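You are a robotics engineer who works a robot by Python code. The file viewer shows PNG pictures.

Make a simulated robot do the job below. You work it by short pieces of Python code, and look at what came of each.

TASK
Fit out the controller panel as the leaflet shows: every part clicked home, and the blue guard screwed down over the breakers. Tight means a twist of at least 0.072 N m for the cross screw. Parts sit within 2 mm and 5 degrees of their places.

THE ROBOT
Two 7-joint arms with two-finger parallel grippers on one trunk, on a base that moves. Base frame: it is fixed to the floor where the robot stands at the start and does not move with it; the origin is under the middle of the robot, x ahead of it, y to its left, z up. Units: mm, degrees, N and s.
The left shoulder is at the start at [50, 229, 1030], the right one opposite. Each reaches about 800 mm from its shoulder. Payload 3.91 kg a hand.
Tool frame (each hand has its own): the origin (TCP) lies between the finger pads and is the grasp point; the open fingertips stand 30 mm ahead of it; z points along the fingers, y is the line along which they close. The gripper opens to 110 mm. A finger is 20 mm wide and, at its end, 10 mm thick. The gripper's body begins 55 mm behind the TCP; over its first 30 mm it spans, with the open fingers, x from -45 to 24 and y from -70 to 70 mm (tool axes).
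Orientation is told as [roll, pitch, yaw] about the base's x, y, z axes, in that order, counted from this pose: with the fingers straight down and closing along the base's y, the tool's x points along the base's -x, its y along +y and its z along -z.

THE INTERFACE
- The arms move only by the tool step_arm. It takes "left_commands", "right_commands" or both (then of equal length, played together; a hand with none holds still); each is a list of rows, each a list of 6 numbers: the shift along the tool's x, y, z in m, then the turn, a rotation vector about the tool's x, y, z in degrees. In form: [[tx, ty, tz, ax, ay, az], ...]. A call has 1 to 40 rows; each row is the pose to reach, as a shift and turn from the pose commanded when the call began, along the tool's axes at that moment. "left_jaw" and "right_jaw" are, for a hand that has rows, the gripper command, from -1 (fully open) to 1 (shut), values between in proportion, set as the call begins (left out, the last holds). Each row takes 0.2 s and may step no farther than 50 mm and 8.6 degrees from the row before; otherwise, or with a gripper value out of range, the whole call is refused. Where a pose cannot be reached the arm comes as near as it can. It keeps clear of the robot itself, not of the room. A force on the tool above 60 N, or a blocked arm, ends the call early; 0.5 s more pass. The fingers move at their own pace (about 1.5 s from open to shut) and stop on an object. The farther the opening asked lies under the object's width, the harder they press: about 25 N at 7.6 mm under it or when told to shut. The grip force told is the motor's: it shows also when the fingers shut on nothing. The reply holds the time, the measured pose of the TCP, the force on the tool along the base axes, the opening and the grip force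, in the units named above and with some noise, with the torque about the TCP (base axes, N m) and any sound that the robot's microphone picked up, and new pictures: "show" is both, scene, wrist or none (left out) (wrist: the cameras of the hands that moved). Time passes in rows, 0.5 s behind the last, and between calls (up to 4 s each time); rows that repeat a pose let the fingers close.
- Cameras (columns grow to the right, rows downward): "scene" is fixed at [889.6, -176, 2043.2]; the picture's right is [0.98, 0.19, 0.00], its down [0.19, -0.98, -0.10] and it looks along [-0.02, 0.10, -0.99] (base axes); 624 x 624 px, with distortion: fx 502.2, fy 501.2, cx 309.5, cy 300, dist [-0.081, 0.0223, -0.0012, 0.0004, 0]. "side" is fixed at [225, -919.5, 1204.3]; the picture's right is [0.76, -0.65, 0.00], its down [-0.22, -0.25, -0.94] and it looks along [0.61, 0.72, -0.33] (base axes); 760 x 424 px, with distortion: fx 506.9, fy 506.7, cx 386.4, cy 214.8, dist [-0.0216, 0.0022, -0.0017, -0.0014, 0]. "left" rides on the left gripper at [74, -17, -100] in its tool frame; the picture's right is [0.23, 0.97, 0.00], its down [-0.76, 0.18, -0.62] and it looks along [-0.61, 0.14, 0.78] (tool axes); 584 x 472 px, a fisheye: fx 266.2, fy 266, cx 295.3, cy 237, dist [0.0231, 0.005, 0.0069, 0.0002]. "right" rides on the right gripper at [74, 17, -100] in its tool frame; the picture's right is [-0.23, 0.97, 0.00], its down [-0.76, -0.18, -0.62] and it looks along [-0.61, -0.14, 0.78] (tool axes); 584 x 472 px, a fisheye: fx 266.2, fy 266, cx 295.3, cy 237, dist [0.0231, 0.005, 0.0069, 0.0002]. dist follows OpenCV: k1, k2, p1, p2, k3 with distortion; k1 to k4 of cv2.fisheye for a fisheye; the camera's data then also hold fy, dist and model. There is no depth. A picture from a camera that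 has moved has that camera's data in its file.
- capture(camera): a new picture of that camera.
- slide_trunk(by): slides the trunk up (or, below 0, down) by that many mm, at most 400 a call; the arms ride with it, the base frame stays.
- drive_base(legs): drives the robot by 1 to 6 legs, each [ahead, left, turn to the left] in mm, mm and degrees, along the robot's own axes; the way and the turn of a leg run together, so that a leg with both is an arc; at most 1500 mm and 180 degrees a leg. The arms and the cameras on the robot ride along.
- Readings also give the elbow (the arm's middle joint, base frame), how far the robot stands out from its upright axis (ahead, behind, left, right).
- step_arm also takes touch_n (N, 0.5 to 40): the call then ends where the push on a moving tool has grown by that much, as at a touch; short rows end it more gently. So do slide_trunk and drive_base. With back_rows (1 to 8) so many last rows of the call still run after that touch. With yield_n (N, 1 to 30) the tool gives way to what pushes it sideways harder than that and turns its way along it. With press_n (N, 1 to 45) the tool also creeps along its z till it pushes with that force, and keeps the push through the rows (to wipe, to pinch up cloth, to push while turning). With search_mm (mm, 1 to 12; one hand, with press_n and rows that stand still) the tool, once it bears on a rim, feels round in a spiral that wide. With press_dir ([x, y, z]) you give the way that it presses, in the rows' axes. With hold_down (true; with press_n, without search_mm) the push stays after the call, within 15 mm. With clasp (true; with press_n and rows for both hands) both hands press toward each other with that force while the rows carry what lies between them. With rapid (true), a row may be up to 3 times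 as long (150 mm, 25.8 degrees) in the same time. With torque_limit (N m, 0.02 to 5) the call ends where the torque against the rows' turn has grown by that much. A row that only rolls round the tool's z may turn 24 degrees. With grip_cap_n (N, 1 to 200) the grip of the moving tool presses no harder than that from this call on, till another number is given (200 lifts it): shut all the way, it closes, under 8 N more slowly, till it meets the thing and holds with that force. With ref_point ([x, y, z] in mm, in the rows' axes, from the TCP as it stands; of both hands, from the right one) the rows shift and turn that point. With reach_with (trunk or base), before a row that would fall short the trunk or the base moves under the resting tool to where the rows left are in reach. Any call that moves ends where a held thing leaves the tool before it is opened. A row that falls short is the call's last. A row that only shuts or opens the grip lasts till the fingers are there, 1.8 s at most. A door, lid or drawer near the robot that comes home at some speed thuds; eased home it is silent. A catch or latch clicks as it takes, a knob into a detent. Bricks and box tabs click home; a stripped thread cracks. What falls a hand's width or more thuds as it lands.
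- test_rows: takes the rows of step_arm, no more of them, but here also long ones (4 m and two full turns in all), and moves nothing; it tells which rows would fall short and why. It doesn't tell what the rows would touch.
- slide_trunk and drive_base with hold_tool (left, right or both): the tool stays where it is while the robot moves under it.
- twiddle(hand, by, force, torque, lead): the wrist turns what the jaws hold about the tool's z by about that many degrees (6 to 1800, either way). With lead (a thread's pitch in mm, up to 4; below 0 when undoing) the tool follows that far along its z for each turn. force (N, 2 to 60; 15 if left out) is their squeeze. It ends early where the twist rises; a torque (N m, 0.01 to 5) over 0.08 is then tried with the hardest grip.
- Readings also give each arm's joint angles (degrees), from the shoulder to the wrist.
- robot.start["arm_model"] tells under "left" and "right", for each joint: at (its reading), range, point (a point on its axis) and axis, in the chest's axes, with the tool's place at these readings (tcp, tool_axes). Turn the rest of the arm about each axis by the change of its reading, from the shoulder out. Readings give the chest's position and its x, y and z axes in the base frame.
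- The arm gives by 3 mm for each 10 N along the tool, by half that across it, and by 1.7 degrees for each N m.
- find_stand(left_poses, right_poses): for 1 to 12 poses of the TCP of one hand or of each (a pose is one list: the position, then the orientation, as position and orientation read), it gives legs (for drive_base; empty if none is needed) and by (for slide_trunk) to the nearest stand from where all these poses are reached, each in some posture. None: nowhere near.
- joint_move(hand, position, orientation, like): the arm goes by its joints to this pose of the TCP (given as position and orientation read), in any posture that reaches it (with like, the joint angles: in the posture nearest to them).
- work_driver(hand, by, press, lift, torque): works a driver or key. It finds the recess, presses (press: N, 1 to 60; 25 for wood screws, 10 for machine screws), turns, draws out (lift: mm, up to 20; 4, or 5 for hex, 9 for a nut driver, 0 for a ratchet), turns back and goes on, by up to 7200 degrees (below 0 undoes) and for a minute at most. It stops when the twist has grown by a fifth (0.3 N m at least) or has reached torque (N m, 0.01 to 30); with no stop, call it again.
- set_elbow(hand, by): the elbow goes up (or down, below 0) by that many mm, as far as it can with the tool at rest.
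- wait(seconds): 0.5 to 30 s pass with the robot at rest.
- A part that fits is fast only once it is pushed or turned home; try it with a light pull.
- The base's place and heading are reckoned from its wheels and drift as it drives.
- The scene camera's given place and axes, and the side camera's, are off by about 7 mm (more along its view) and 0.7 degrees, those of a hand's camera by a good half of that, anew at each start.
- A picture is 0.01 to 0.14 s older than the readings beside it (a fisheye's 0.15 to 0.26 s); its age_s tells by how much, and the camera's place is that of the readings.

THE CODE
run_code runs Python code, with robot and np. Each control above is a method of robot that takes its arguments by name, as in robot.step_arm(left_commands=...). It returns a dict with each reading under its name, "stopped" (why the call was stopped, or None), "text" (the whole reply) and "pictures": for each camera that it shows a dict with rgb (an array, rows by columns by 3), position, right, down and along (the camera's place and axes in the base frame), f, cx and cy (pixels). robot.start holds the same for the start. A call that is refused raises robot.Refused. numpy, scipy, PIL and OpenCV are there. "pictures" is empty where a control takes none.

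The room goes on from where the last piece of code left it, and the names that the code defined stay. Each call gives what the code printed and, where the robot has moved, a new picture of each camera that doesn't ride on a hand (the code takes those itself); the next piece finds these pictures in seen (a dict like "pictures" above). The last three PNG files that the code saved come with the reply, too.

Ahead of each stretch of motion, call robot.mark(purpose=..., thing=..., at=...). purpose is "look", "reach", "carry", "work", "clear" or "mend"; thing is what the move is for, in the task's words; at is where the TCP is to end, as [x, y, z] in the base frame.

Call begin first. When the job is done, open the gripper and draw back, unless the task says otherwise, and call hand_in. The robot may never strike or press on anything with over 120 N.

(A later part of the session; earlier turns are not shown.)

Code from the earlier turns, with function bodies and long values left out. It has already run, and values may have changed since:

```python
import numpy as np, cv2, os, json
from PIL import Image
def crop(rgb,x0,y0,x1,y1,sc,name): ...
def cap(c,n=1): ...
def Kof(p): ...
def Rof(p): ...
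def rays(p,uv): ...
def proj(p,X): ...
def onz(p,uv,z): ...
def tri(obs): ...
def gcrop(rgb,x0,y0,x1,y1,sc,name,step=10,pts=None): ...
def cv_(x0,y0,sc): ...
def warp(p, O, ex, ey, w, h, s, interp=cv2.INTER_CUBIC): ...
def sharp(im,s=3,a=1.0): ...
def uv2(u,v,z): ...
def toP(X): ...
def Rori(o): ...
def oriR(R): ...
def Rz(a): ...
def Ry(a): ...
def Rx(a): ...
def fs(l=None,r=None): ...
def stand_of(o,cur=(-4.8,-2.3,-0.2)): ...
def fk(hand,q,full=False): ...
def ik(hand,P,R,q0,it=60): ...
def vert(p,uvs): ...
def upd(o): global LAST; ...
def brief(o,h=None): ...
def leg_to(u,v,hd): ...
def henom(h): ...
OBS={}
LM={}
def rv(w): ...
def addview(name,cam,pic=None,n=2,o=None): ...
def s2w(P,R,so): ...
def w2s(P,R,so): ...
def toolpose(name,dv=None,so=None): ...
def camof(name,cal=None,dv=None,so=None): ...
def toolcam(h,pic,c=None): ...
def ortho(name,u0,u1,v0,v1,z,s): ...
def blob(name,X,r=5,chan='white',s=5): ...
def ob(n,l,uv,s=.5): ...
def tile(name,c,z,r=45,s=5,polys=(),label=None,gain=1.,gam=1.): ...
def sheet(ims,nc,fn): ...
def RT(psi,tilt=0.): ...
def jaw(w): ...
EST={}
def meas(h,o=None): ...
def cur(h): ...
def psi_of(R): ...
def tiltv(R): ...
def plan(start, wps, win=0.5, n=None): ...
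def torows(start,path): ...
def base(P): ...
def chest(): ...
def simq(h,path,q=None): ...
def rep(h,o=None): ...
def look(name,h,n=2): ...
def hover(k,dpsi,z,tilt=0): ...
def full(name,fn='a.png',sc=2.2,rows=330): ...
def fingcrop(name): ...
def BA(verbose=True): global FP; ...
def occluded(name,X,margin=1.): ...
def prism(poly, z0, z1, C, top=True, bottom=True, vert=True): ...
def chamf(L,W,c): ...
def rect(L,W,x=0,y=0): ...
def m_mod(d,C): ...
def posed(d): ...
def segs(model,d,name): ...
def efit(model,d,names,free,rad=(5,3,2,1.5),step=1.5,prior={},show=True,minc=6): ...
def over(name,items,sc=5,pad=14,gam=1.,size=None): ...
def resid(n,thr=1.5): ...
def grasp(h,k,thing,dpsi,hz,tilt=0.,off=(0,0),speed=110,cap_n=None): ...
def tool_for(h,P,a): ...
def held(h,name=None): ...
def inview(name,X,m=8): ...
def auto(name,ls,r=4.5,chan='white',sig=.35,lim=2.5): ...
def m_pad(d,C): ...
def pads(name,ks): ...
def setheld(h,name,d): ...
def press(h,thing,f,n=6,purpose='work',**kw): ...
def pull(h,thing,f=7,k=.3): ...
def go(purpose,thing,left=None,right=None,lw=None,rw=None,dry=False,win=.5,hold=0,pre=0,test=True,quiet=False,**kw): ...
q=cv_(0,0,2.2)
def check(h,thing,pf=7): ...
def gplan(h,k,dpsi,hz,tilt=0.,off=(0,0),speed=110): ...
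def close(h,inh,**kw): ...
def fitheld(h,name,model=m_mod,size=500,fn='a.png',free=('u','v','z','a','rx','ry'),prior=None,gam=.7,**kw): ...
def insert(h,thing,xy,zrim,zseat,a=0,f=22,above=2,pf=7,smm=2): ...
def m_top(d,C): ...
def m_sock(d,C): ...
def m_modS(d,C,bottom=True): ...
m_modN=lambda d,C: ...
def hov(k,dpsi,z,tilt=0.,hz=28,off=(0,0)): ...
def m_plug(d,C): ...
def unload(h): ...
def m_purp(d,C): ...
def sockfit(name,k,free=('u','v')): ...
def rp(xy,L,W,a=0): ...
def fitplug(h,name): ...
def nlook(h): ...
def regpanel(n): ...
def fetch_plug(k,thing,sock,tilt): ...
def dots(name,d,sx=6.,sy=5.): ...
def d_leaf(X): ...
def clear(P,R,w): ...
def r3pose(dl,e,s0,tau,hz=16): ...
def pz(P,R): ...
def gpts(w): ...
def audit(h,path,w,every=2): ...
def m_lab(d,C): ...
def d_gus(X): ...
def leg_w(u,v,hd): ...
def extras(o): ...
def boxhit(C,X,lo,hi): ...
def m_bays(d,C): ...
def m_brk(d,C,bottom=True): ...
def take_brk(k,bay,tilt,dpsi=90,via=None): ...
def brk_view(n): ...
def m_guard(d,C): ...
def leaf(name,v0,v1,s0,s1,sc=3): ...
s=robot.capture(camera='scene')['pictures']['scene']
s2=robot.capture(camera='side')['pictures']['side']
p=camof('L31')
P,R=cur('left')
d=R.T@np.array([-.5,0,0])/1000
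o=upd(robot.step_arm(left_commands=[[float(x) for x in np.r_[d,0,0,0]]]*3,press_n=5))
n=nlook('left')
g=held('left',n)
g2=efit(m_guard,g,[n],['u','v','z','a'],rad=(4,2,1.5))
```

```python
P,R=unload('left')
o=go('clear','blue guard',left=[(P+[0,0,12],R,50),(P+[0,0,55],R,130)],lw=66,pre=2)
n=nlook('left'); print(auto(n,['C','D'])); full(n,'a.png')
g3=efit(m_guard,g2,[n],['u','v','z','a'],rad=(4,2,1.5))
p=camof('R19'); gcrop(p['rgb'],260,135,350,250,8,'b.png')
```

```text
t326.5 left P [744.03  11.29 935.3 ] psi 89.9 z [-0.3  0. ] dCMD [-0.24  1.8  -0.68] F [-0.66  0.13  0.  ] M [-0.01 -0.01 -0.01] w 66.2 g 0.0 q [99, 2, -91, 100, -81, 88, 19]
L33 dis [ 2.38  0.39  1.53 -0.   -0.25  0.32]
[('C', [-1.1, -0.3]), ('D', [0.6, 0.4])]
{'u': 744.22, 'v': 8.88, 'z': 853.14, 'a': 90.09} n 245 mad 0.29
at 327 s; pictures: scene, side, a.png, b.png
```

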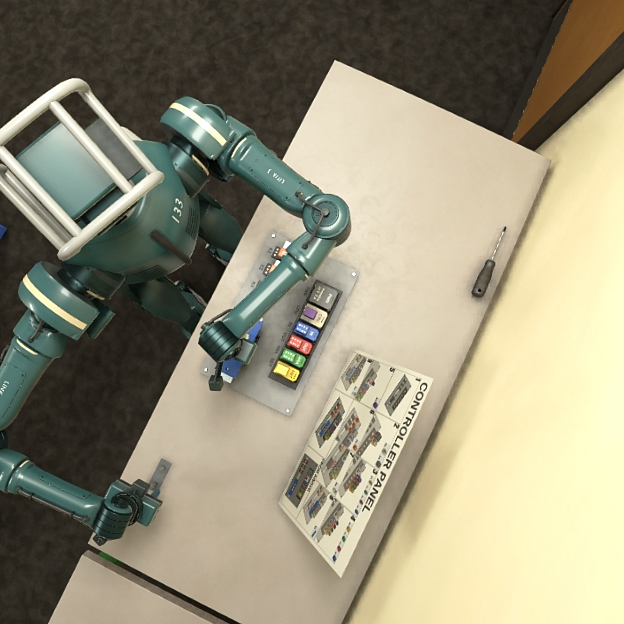

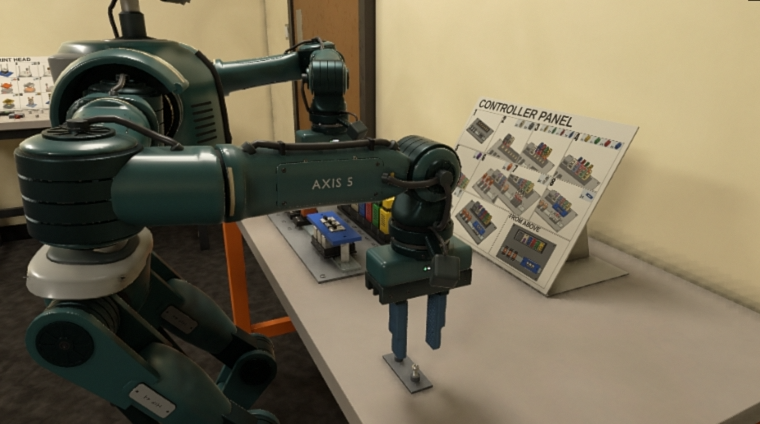

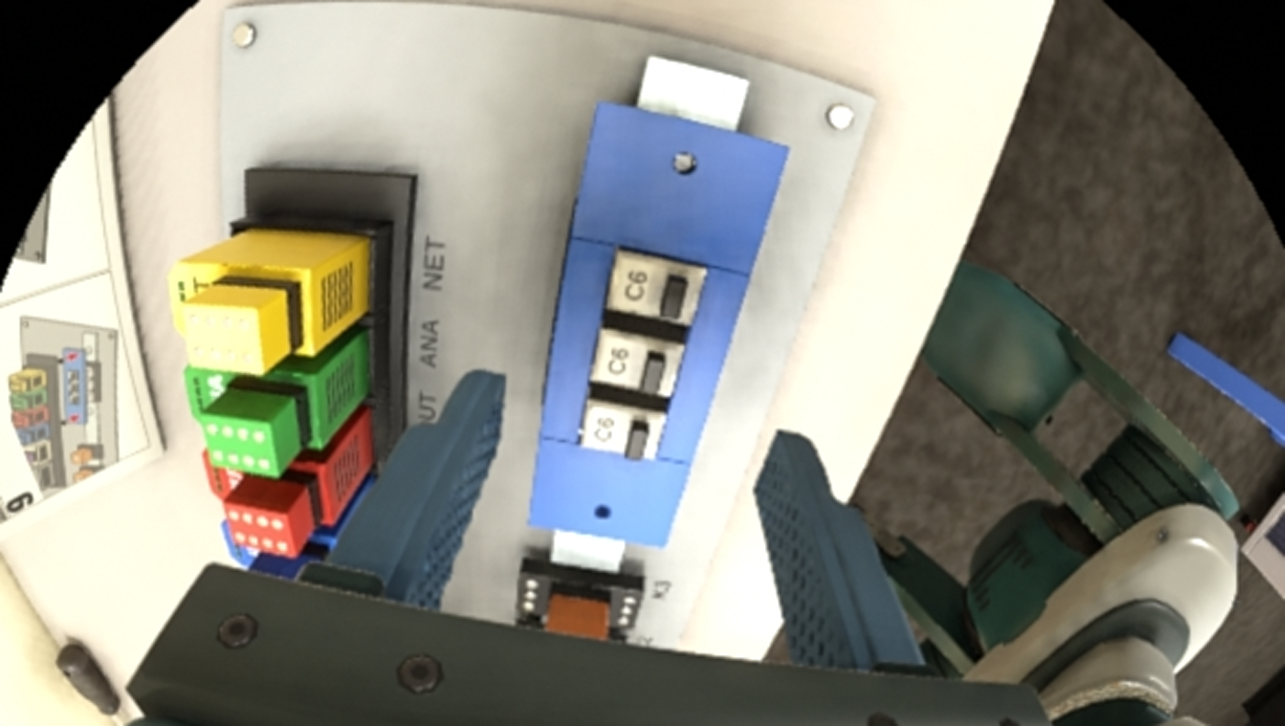

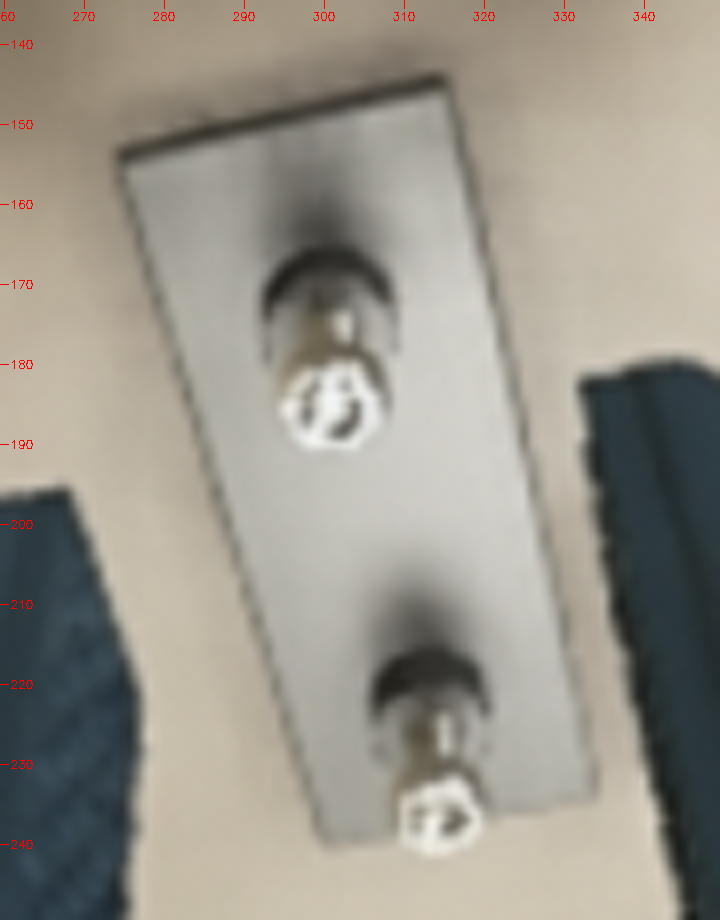

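```python
ob('L33','rail1',q(650,56),.7); ob('L33','rail2',q(749,80),.7); ob('L33','bp1',q(417,175),.8); ob('L33','bp2',q(245,169),.8)
ob('L31','bp1',(163.7,88.5),.8); ob('L31','bp2',(72.2,87.8),.8)
for k in [k for k in OBS if k[0]=='R18']: OBS[('R19',k[1])]=OBS[k].copy()
BA(False); resid('L33',0.); resid('L31',0.)
g3=efit(m_guard,g2,['L31','L33'],['u','v','z','a','L','W'],rad=(3,2,1.5))
print({l:LM[l].round(1) for l in ['post1','post2','screw1','screw2']})
p=camof('R19'); print(p['position'].round(1))
def circ(c,r,z,n=40): a=np.linspace(0,2*np.pi,n); return np.c_[c[0]+r*np.cos(a),c[1]+r*np.sin(a),np.full(n,z)]
def draw(name,x0,y0,x1,y1,sc,curves,gam=1):
    p=camof(name); im=cv2.resize(np.ascontiguousarray(p['rgb'][y0:y1,x0:x1]),None,fx=sc,fy=sc,interpolation=cv2.INTER_CUBIC)
    if gam!=1: im=(255*(im/255.)**gam).astype(np.uint8)
    for c,col in curves:
        uv=(proj(p,c)-[x0,y0]+.5)*sc; cv2.polylines(im,[np.round(uv*16).astype(np.int32)],False,col,1,cv2.LINE_AA,4)
    return im
cs=[]
for l in ['screw1','screw2']:
    c=LM[l]; cs+=[(circ(c,4,c[2]),(255,0,0)),(circ(c,4,c[2]-4),(0,255,0)),(circ(c,5.5,808),(0,255,255)),(circ(c,5.5,802),(0,0,255)),(circ(c,2,808),(255,0,255))]
sheet([draw('R19',285,155,330,250,9,[]),draw('R19',285,155,330,250,9,cs)],2,'a.png')
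# side camera, averaged
ims=[robot.capture(camera='side')['pictures']['side']['rgb'].astype(float) for _ in range(8)]; sd=np.mean(ims,0).astype(np.uint8)
gcrop(sd,375,335,445,400,12,'b.png'); gcrop(sd,300,200,380,280,12,'c.png')
```

```text
{'u': 744.31, 'v': 11.24, 'z': 847.96, 'a': 90.11, 'L': 154.04, 'W': 55.56} n 494 mad 0.36
{'post1': array([744.3,  71.4, 850.7]), 'post2': array([744.4, -52.5, 850.5]), 'screw1': array([ 705.6, -343.2,  821.1]), 'screw2': array([ 705.7, -387.7,  821.1])}
[ 690.3 -468.5  976. ]
at 327 s; pictures: a.png, b.png, c.png
```

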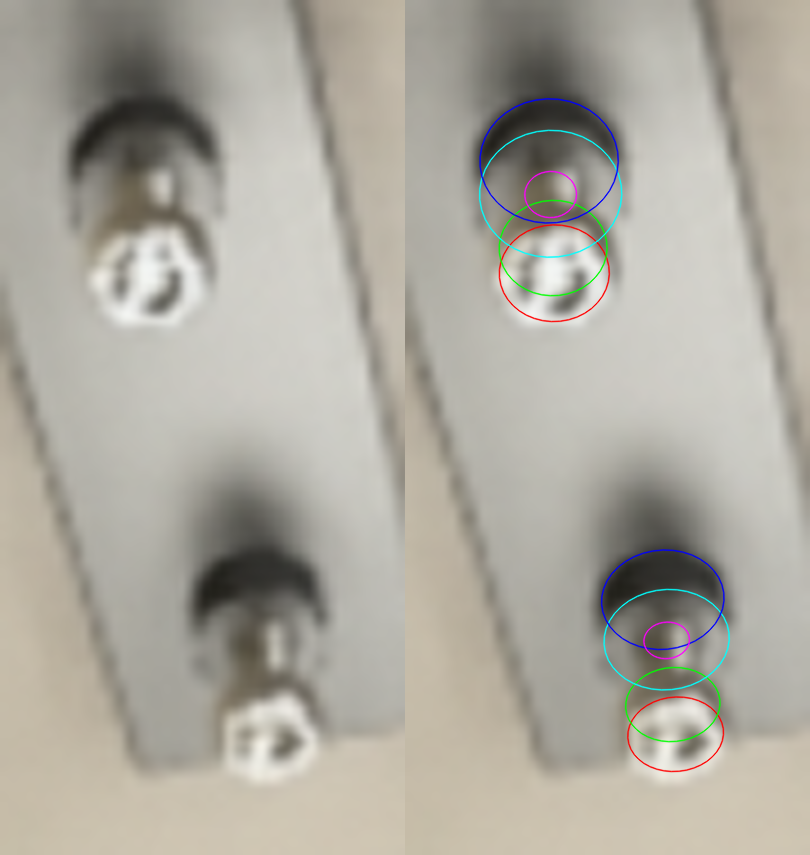

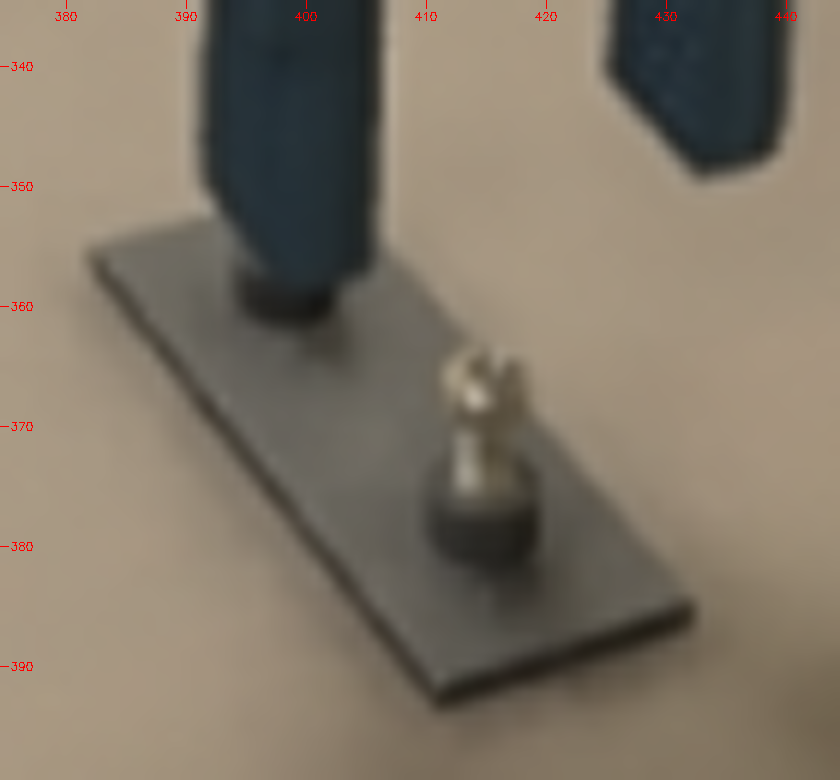

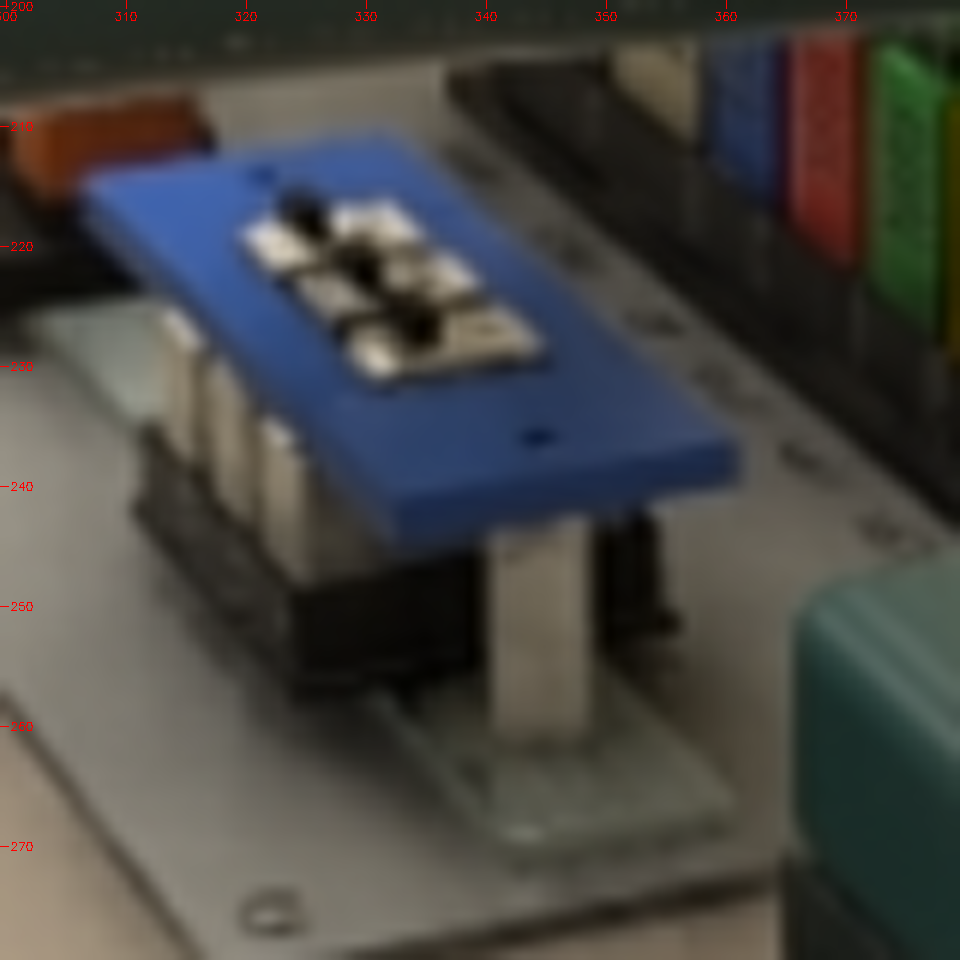

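```python
Pr,Rr=cur('right'); print(Pr.round(2))
tg=np.r_[LM['screw2'][:2],846.5]
o=go('reach','cross screw',right=[(tg+[0,0,15],RT(90,0),40),(tg,RT(90,0),25)],left=[(np.array([752,130,978.]),RT(92,0),220),(np.array([790,440,985.]),RT(100,0),220)],rw=22)
n=nlook('right'); full(n,'a.png')
p=camof(n); uv=proj(p,LM['screw2'])[0]; print(uv)
cs=[]
for l in ['screw1','screw2']:
    c=LM[l]; cs+=[(circ(c,4.6,c[2]),(255,0,0)),(circ(c,4.6,c[2]-4.5),(0,255,0)),(circ(c,5.7,808),(0,255,255)),(circ(c,5.7,802),(0,0,255))]
x0,y0=int(uv[0]-45),int(uv[1]-45)
sheet([draw(n,x0,y0,x0+90,y0+110,7,[]),draw(n,x0,y0,x0+90,y0+110,7,cs)],2,'b.png'); print(x0,y0)
```

```text
[ 704.61 -389.34  876.95]
t329.5 left P [792.   441.96 987.8 ] psi 99.5 z [-0.18  0.48] dCMD [2.   1.96 2.8 ] F [-0.89 -0.55  0.5 ] M [-0.01  0.01  0.  ] w 66.2 g 0.1 q [100, 89, -80, 131, -76, 105, -24]
t329.5 right P [ 705.56 -386.95  846.9 ] psi 90.2 z [0.1 0. ] dCMD [-0.12  0.7   0.4 ] F [-0.03  0.1   0.7 ] M [-0.01 -0.01  0.02] w 22.2 g 0.2 q [81, 86, -90, 101, 88, -82, -87]
R20 dis [ 0.33  0.53 -0.54  0.05  0.01 -0.24]
[302.72 206.45]
257 161
at 330 s; pictures: scene, side, a.png, b.png
```

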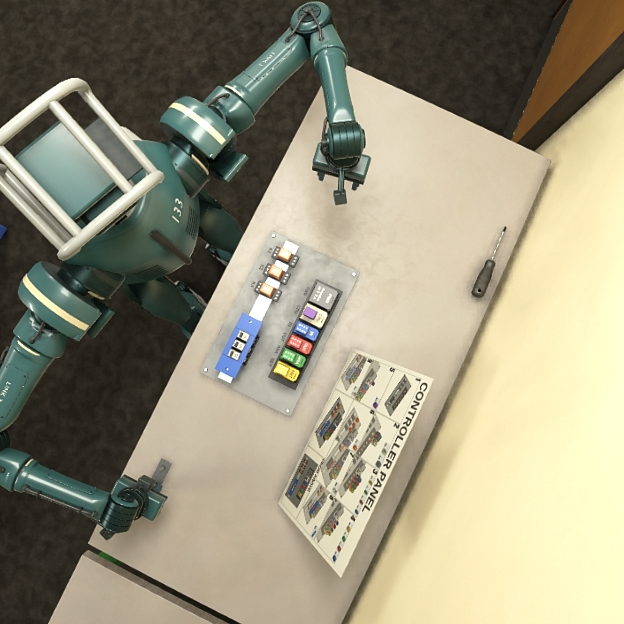

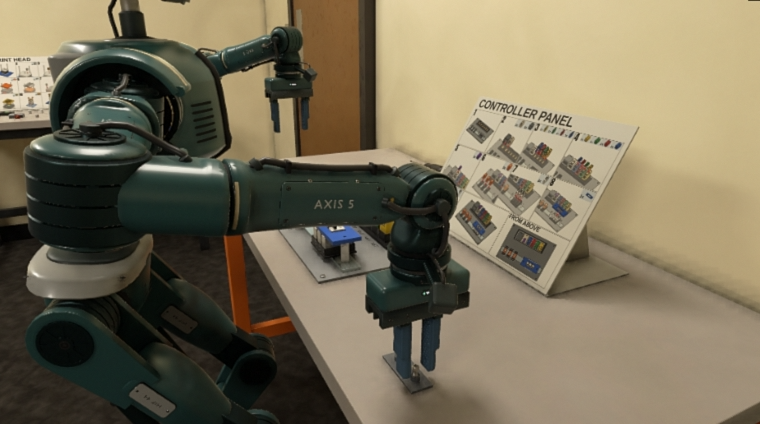

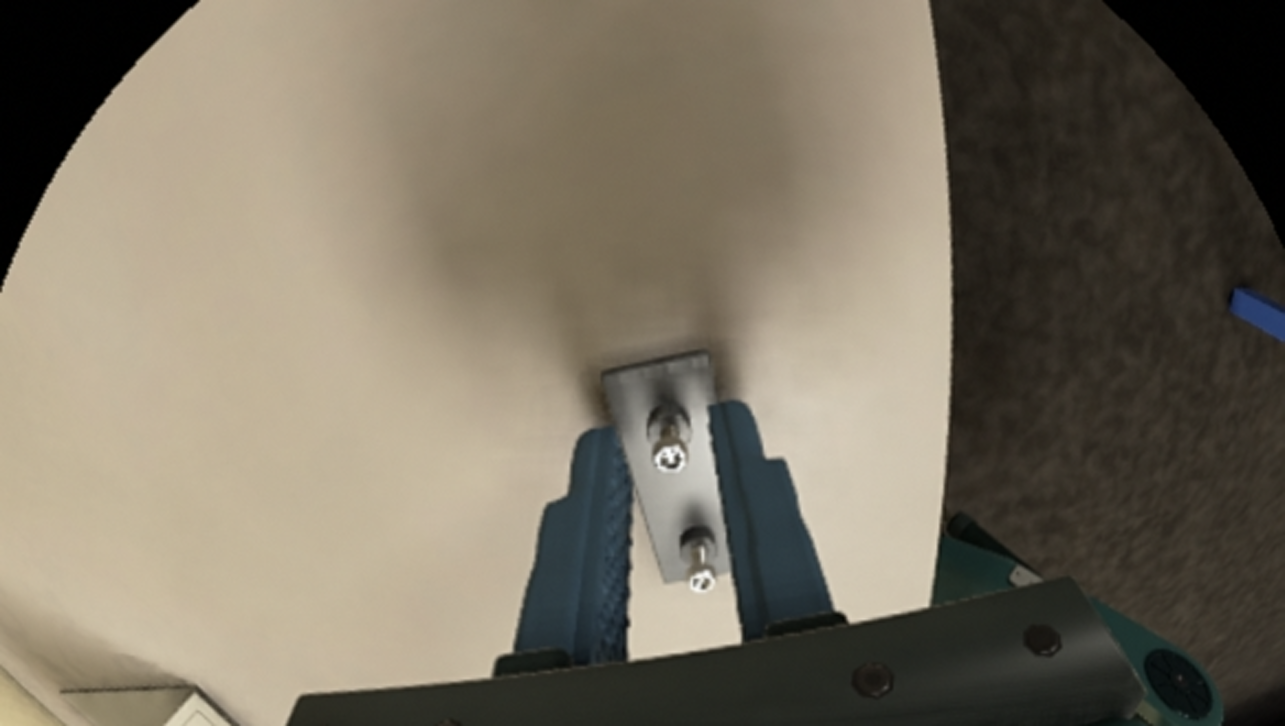

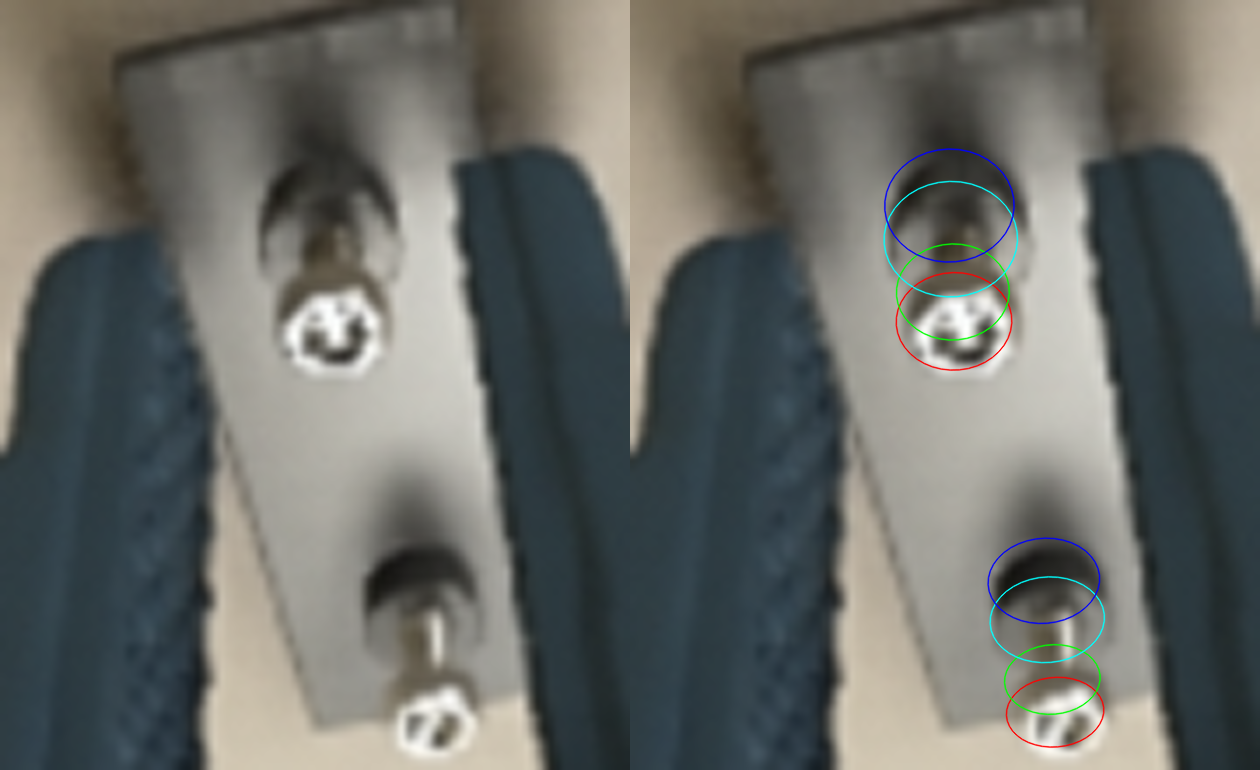

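```python
ob('R20','screw2',(304.1,207.5),.5); ob('R20','screw1',(318.8,263.4),.5)
print({k:v.round(1) for k,v in OBS.items() if k[0] in('R18','R17') or k[1].startswith('screw')})
print({l:LM[l].round(1) for l in LM if l.startswith('holder')}); p=camof('R20')
print(proj(p,[LM[l] for l in('holder1','holder2','holder3')]))
BA(False); P,R=toolpose('R20'); print(P.round(2),(R.T@(LM['screw2']-P)).round(2),LM['screw2'].round(2))
ims=[robot.capture(camera='side')['pictures']['side']['rgb'].astype(float) for _ in range(10)]; sd=np.mean(ims,0).astype(np.uint8)
gcrop((255*(sd/255.)**.7).astype(np.uint8),385,345,445,395,16,'b.png',step=5)
ps=camof('SD0')
def fing(P,R,w,zt=30):
    out=[]
    for s in(-1,1):
        out.append(np.array([P+R@np.array([x,s*y,zt]) for x,y in[(-10,w/2),(10,w/2),(10,w/2+10),(-10,w/2+10),(-10,w/2)]]))
    return out
for f in fing(P,R,22.2): print(proj(ps,f[:4]).round(1).tolist())
print(proj(ps,[LM['screw2'],LM['screw2']-[0,0,4.5],LM['screw2']-[0,0,13]]).round(1))
cs=[(f,(255,0,0)) for f in fing(P,R,22.2)]+[(circ(LM['screw2'],4.6,LM['screw2'][2]),(255,0,0)),(circ(LM['screw2'],4.6,LM['screw2'][2]-4.5),(0,255,0))]
Image.fromarray(draw('R20',250,165,360,250,9,cs,.6)).save('a.png')
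```

```text
{('R2', 'screw1'): array([503.6, 196.3,   0.7]), ('R2', 'screw2'): array([531.8, 165.4,   0.7]), ('R1', 'screw1'): array([158.7,  60.3,   0.5]), ('R1', 'screw2'): array([137. ,  70.8,   0.5]), ('SD0', 'screw1'): array([398.1, 346.1,   0.5]), ('SD0', 'screw2'): array([414.7, 365.1,   0.5]), ('R10', 'screw1'): array([289. ,  92.7,   0.6]), ('R10', 'screw2'): array([220. , 103.1,   0.6]), ('R16', 'screw1'): array([407.2, 225.9,   0.7]), ('R16', 'screw2'): array([398.1, 258.6,   0.7]), ('R17', 'K2n0'): array([251.4, 200.1,   0.4]), ('R17', 'K2n1'): array([241.2, 202.3,   0.4]), ('R17', 'K2n2'): array([230.7, 204.7,   0.4]), ('R17', 'K3n0'): array([193.4, 213.3,   0.4]), ('R17', 'K3n1'): array([184.7, 215.4,   0.4]), ('R17', 'K3n2'): array([176.6, 217.8,   0.4]), ('R17', 'A'): array([350.9, 150.9,   0.6]), ('R17', 'post1'): array([ 90. , 262.7,   0.5]), ('R17', 'K1f1'): array([319.1, 260.7,   0.4]), ('R17', 'K1f2'): array([307.5, 262.8,   0.4]), ('R17', 'K3f0'): array([201.4, 279. ,   0.4]), ('R17', 'K3f1'): array([192.4, 280.3,   0.4]), ('R17', 'K3f2'): array([183.8, 281.5,   0.4]), ('R18', 'holder1'): array([315.4, 144.5,   0.7]), ('R18', 'holder2'): array([274.5, 154. ,   0.7]), ('R18', 'holder3'): array([334. , 233.6,   0.7]), ('R18', 'screw2'): array([300.9, 184.5,   0.7]), ('R18', 'screw1'): array([314.5, 236.3,   0.7]), ('R18', 'leafBR'): array([100.4, 297.2,   0.7]), ('R19', 'screw2'): array([300.9, 184.5,   0.7]), ('R19', 'screw1'): array([314.5, 236.3,   0.7]), ('R20', 'screw2'): array([304.1, 207.5,   0.5]), ('R20', 'screw1'): array([318.8, 263.4,   0.5])}
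{'holder1': array([ 691. , -405.6,  800.4]), 'holder2': array([ 720.3, -405.3,  800.4]), 'holder3': array([ 690.8, -325.6,  800.5])}
[[319.87 157.82]
 [271.64 168.52]
 [338.76 256.08]]
[ 705.93 -387.54  846.86] [ 0.03  0.3  25.52] [ 705.66 -387.57  821.34]
[[419.1, 361.8], [427.2, 371.1], [434.4, 368.8], [426.1, 359.7]]
[[403.1, 366.6], [410.8, 376.1], [403.3, 378.5], [395.7, 368.8]]
[[414.9 365.8]
 [414.8 368.9]
 [414.6 374.7]]
at 330 s; pictures: b.png, a.png
```

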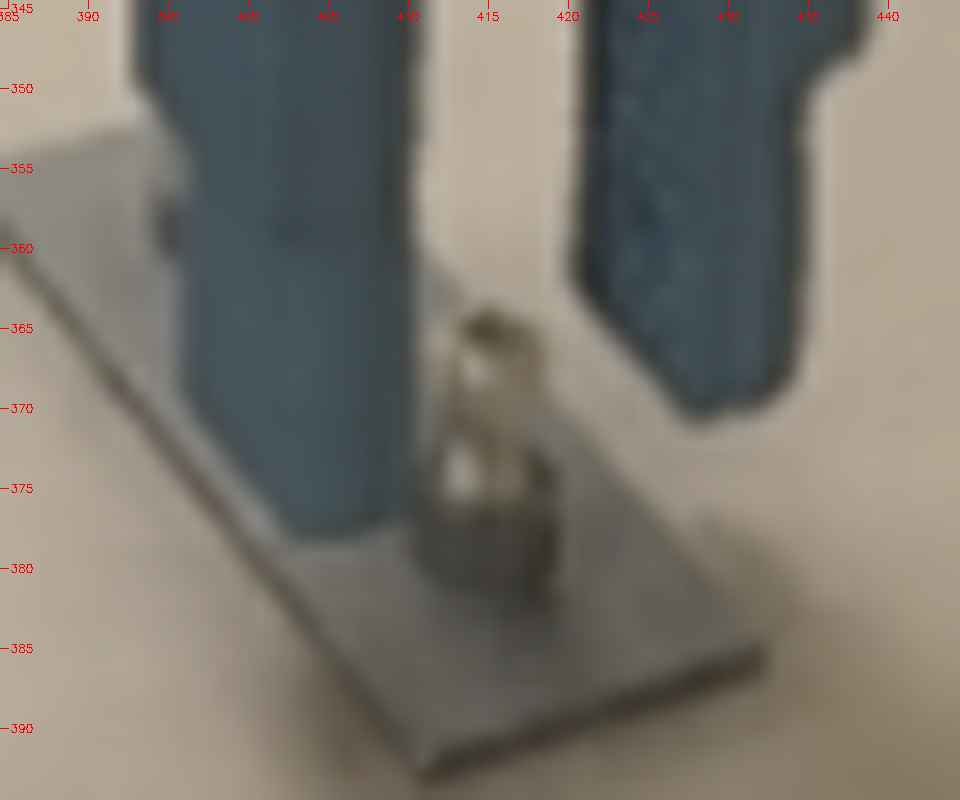

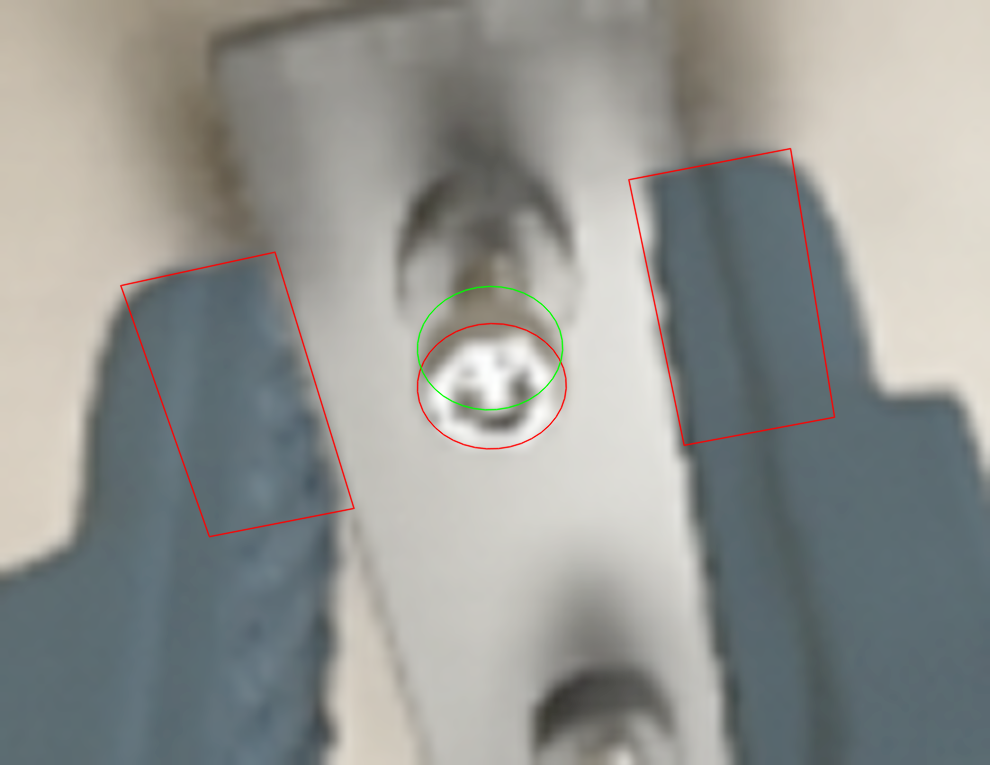

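```python
P,R=cur('right')
o=go(None,None,right=[(P,R,100)],rw=0,win=.1,test=False)
wscrew=o['right_grip_width']; print(wscrew)
n=nlook('right'); a=draw(n,260,165,350,250,7,[],.7)
if 5.5<wscrew<11:
    P,R=cur('right')
    o=go('carry','cross screw',right=[(P+[0,0,14],R,25)],win=.2,touch_n=10)
    n=nlook('right'); b=draw(n,260,165,350,250,7,[],.7); sheet([a,b],2,'a.png')
    ims=[robot.capture(camera='side')['pictures']['side']['rgb'].astype(float) for _ in range(10)]; sd=np.mean(ims,0).astype(np.uint8)
    gcrop((255*(sd/255.)**.7).astype(np.uint8),385,340,445,395,16,'b.png',step=5)
```

```text
t330.3 right P [ 705.74 -387.09  846.8 ] psi 90.2 z [0.1 0. ] dCMD [-0.19  0.45 -0.06] F [-0.19 -0.05  0.1 ] M [0.03 0.04 0.  ] w 8.2 g 25.2 q [81, 86, -90, 101, 88, -82, -87]
8.2
R21 dis [ 0.23  0.56 -0.54  0.05  0.02 -0.25]
t331.4 right P [ 705.89 -387.26  861.1 ] psi 90.2 z [0.1 0. ] dCMD [ 0.43 -0.05  0.03] F [ 0.12 -0.07 -0.2 ] M [-0.02 -0.01  0.02] w 8.2 g 24.8 q [82, 86, -88, 101, 88, -84, -87]
R22 dis [ 0.05 -0.63 -0.18 -0.01 -0.12 -0.21]
at 331 s; pictures: scene, side, a.png, b.png
```

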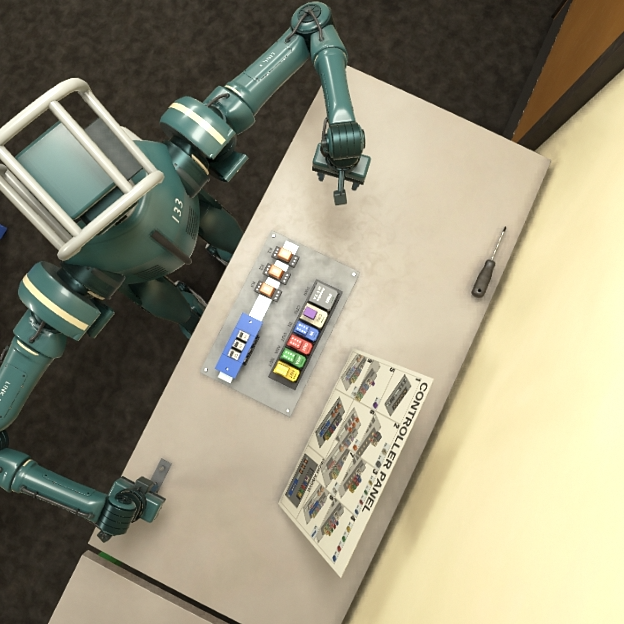

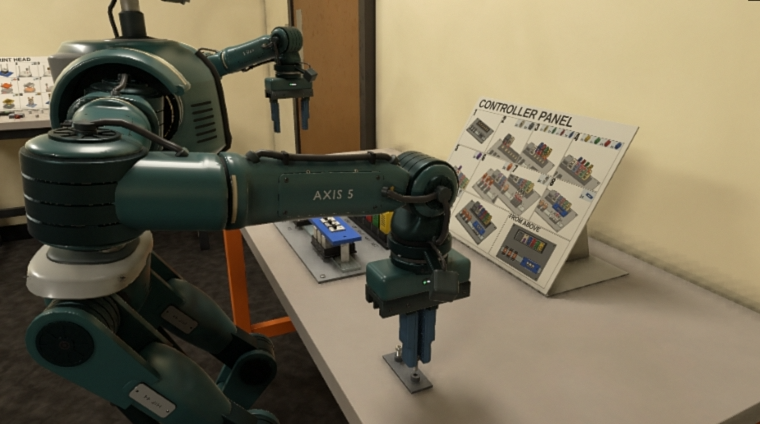

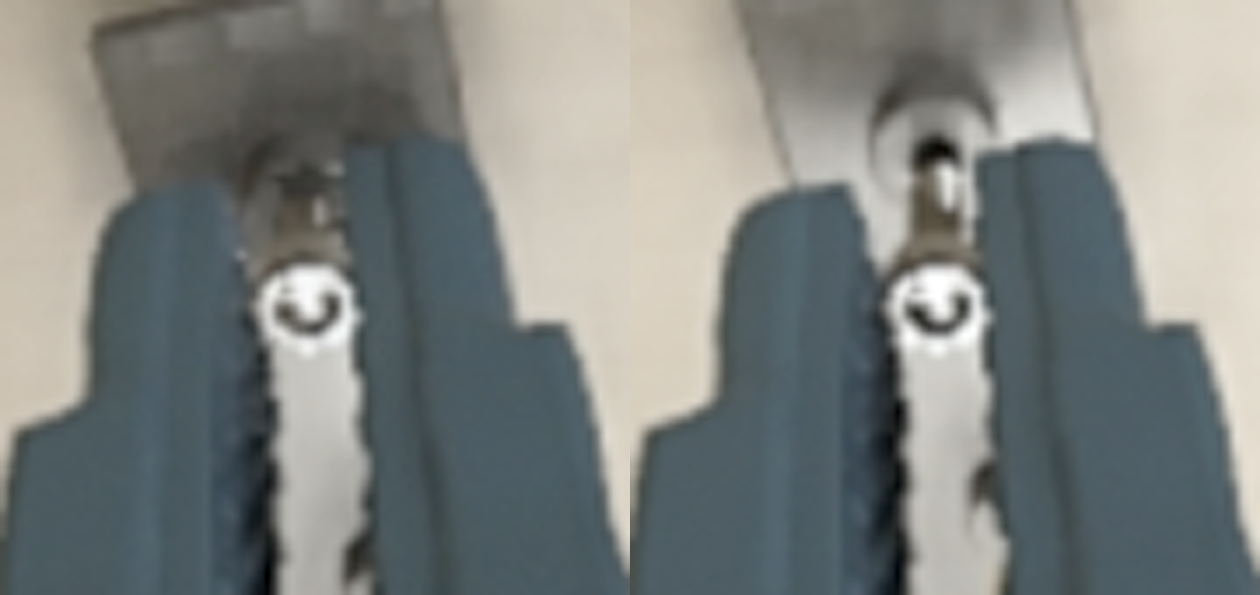

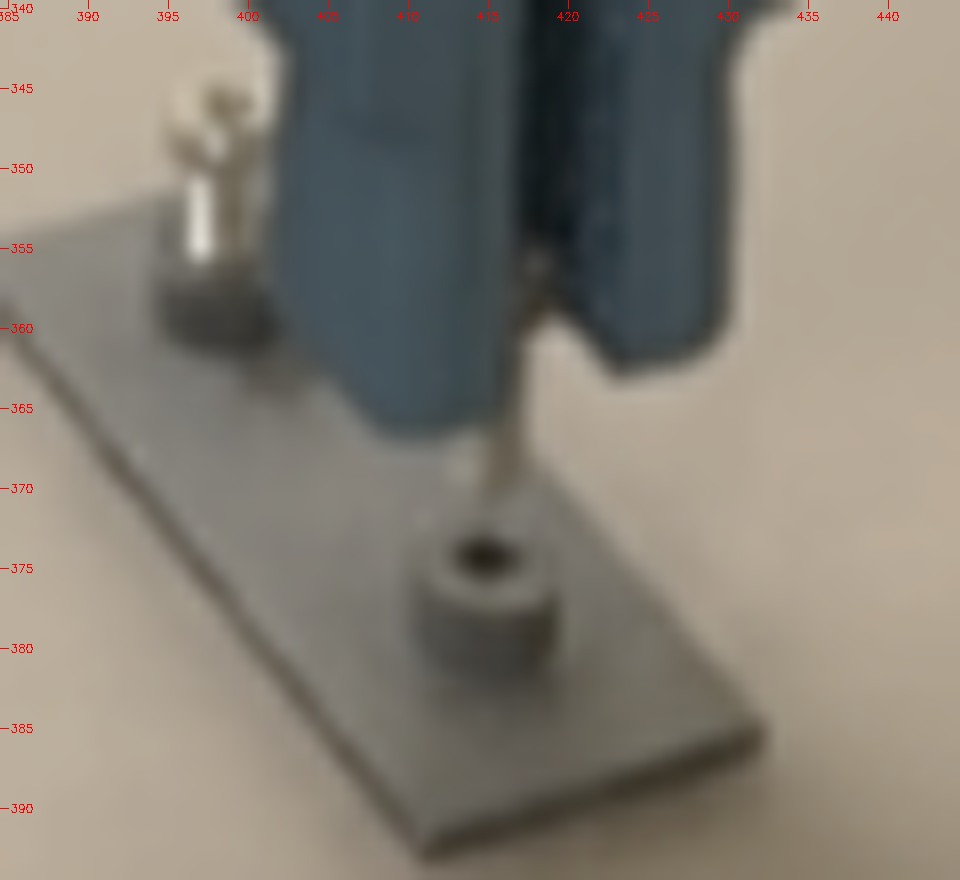

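```python
P,R=cur('right'); T=np.r_[LM['post2'][:2],0]
o=go('carry','cross screw',right=[(P+[2,15,22],RT(90,0),120),(T+[0,-45,922],RT(90,0),200),(T+[0,0,913],RT(90,0),70)])
n=nlook('right'); print(auto(n,['C','D'])); full(n,'a.png'); P,R=toolpose(n); print(P.round(2))
p=camof(n)
def scr(P,R,zt=25.5,zh=30,zp=46,off=(0,0)):
    f=lambda r,z:np.array([P+R@x for x in circ(off,r,z)])
    return [(f(4.5,zt),(255,0,0)),(f(4.5,zh),(0,255,0)),(f(2,zp),(255,0,255))]
cs=scr(P,R)+[(circ(LM['post2'],3.2,858.7),(0,255,255))]
sheet([draw(n,270,150,335,225,10,[],.7),draw(n,270,150,335,225,10,cs,.7)],2,'b.png')
```

```text
t334.5 right P [743.83 -52.2  914.2 ] psi 90.1 z [-0.1  0.2] dCMD [-0.64  0.27  1.2 ] F [-0.17  0.26 -0.2 ] M [ 0.02  0.01 -0.02] w 8.2 g 24.6 q [88, 45, -85, 126, 91, -94, -22]
R23 dis [-0.26  0.46  0.87  0.17 -0.11 -0.16]
[]
[743.6  -52.07 913.77]
at 335 s; pictures: scene, side, a.png, b.png
```

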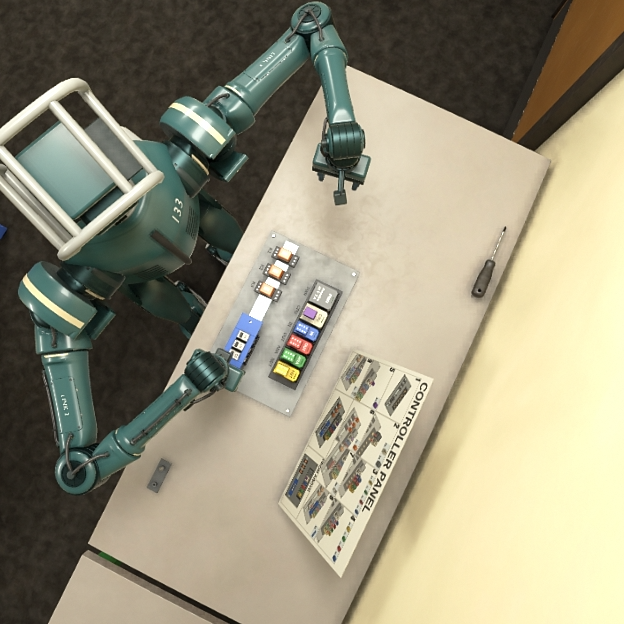

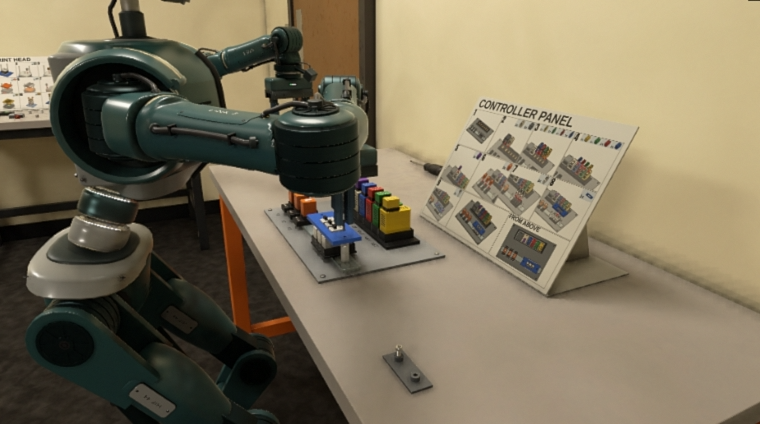

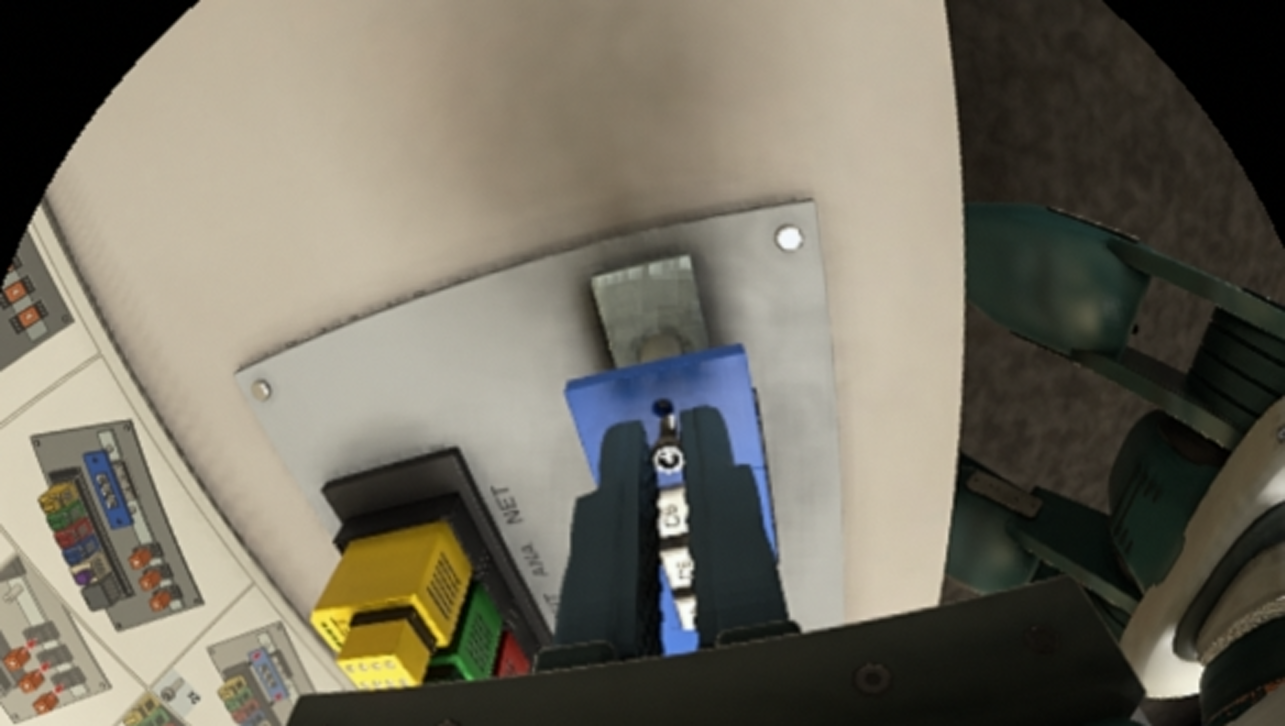

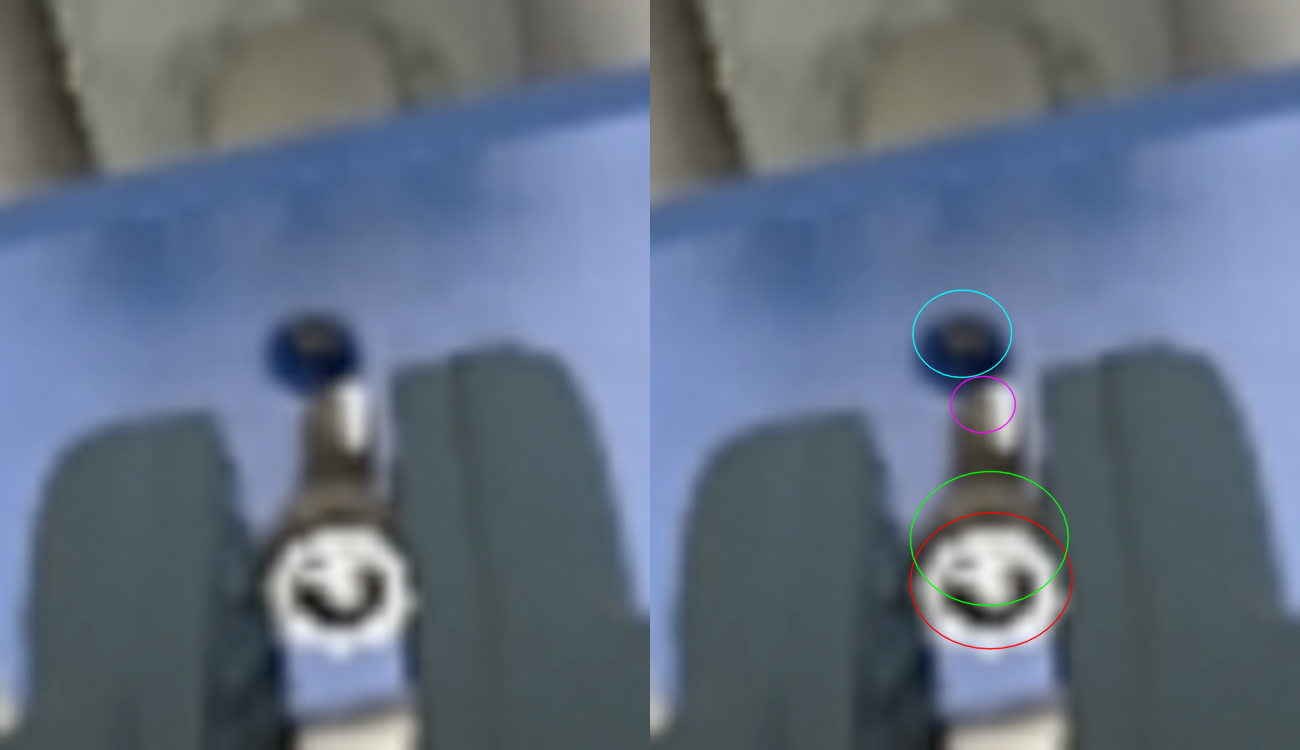

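```python
n='R23'; p=camof(n)
print({l:(proj(p,LM[l])[0]*2.2+.6).round(0).tolist() for l in ['C','D','rail1','rail2','bp1','bp2']})
gcrop(p['rgb'],255,80,385,185,9,'a.png',pts=proj(p,[LM[l] for l in ['C','rail1','rail2']]))
gcrop(p['rgb'],100,155,230,240,9,'b.png',pts=proj(p,[LM[l] for l in ['D','bp1','bp2']]))
```

```text
{'C': [788.0, 230.0], 'D': [259.0, 385.0], 'rail1': [589.0, 271.0], 'rail2': [687.0, 247.0], 'bp1': [456.0, 444.0], 'bp2': [320.0, 484.0]}
at 335 s; pictures: a.png, b.png
```

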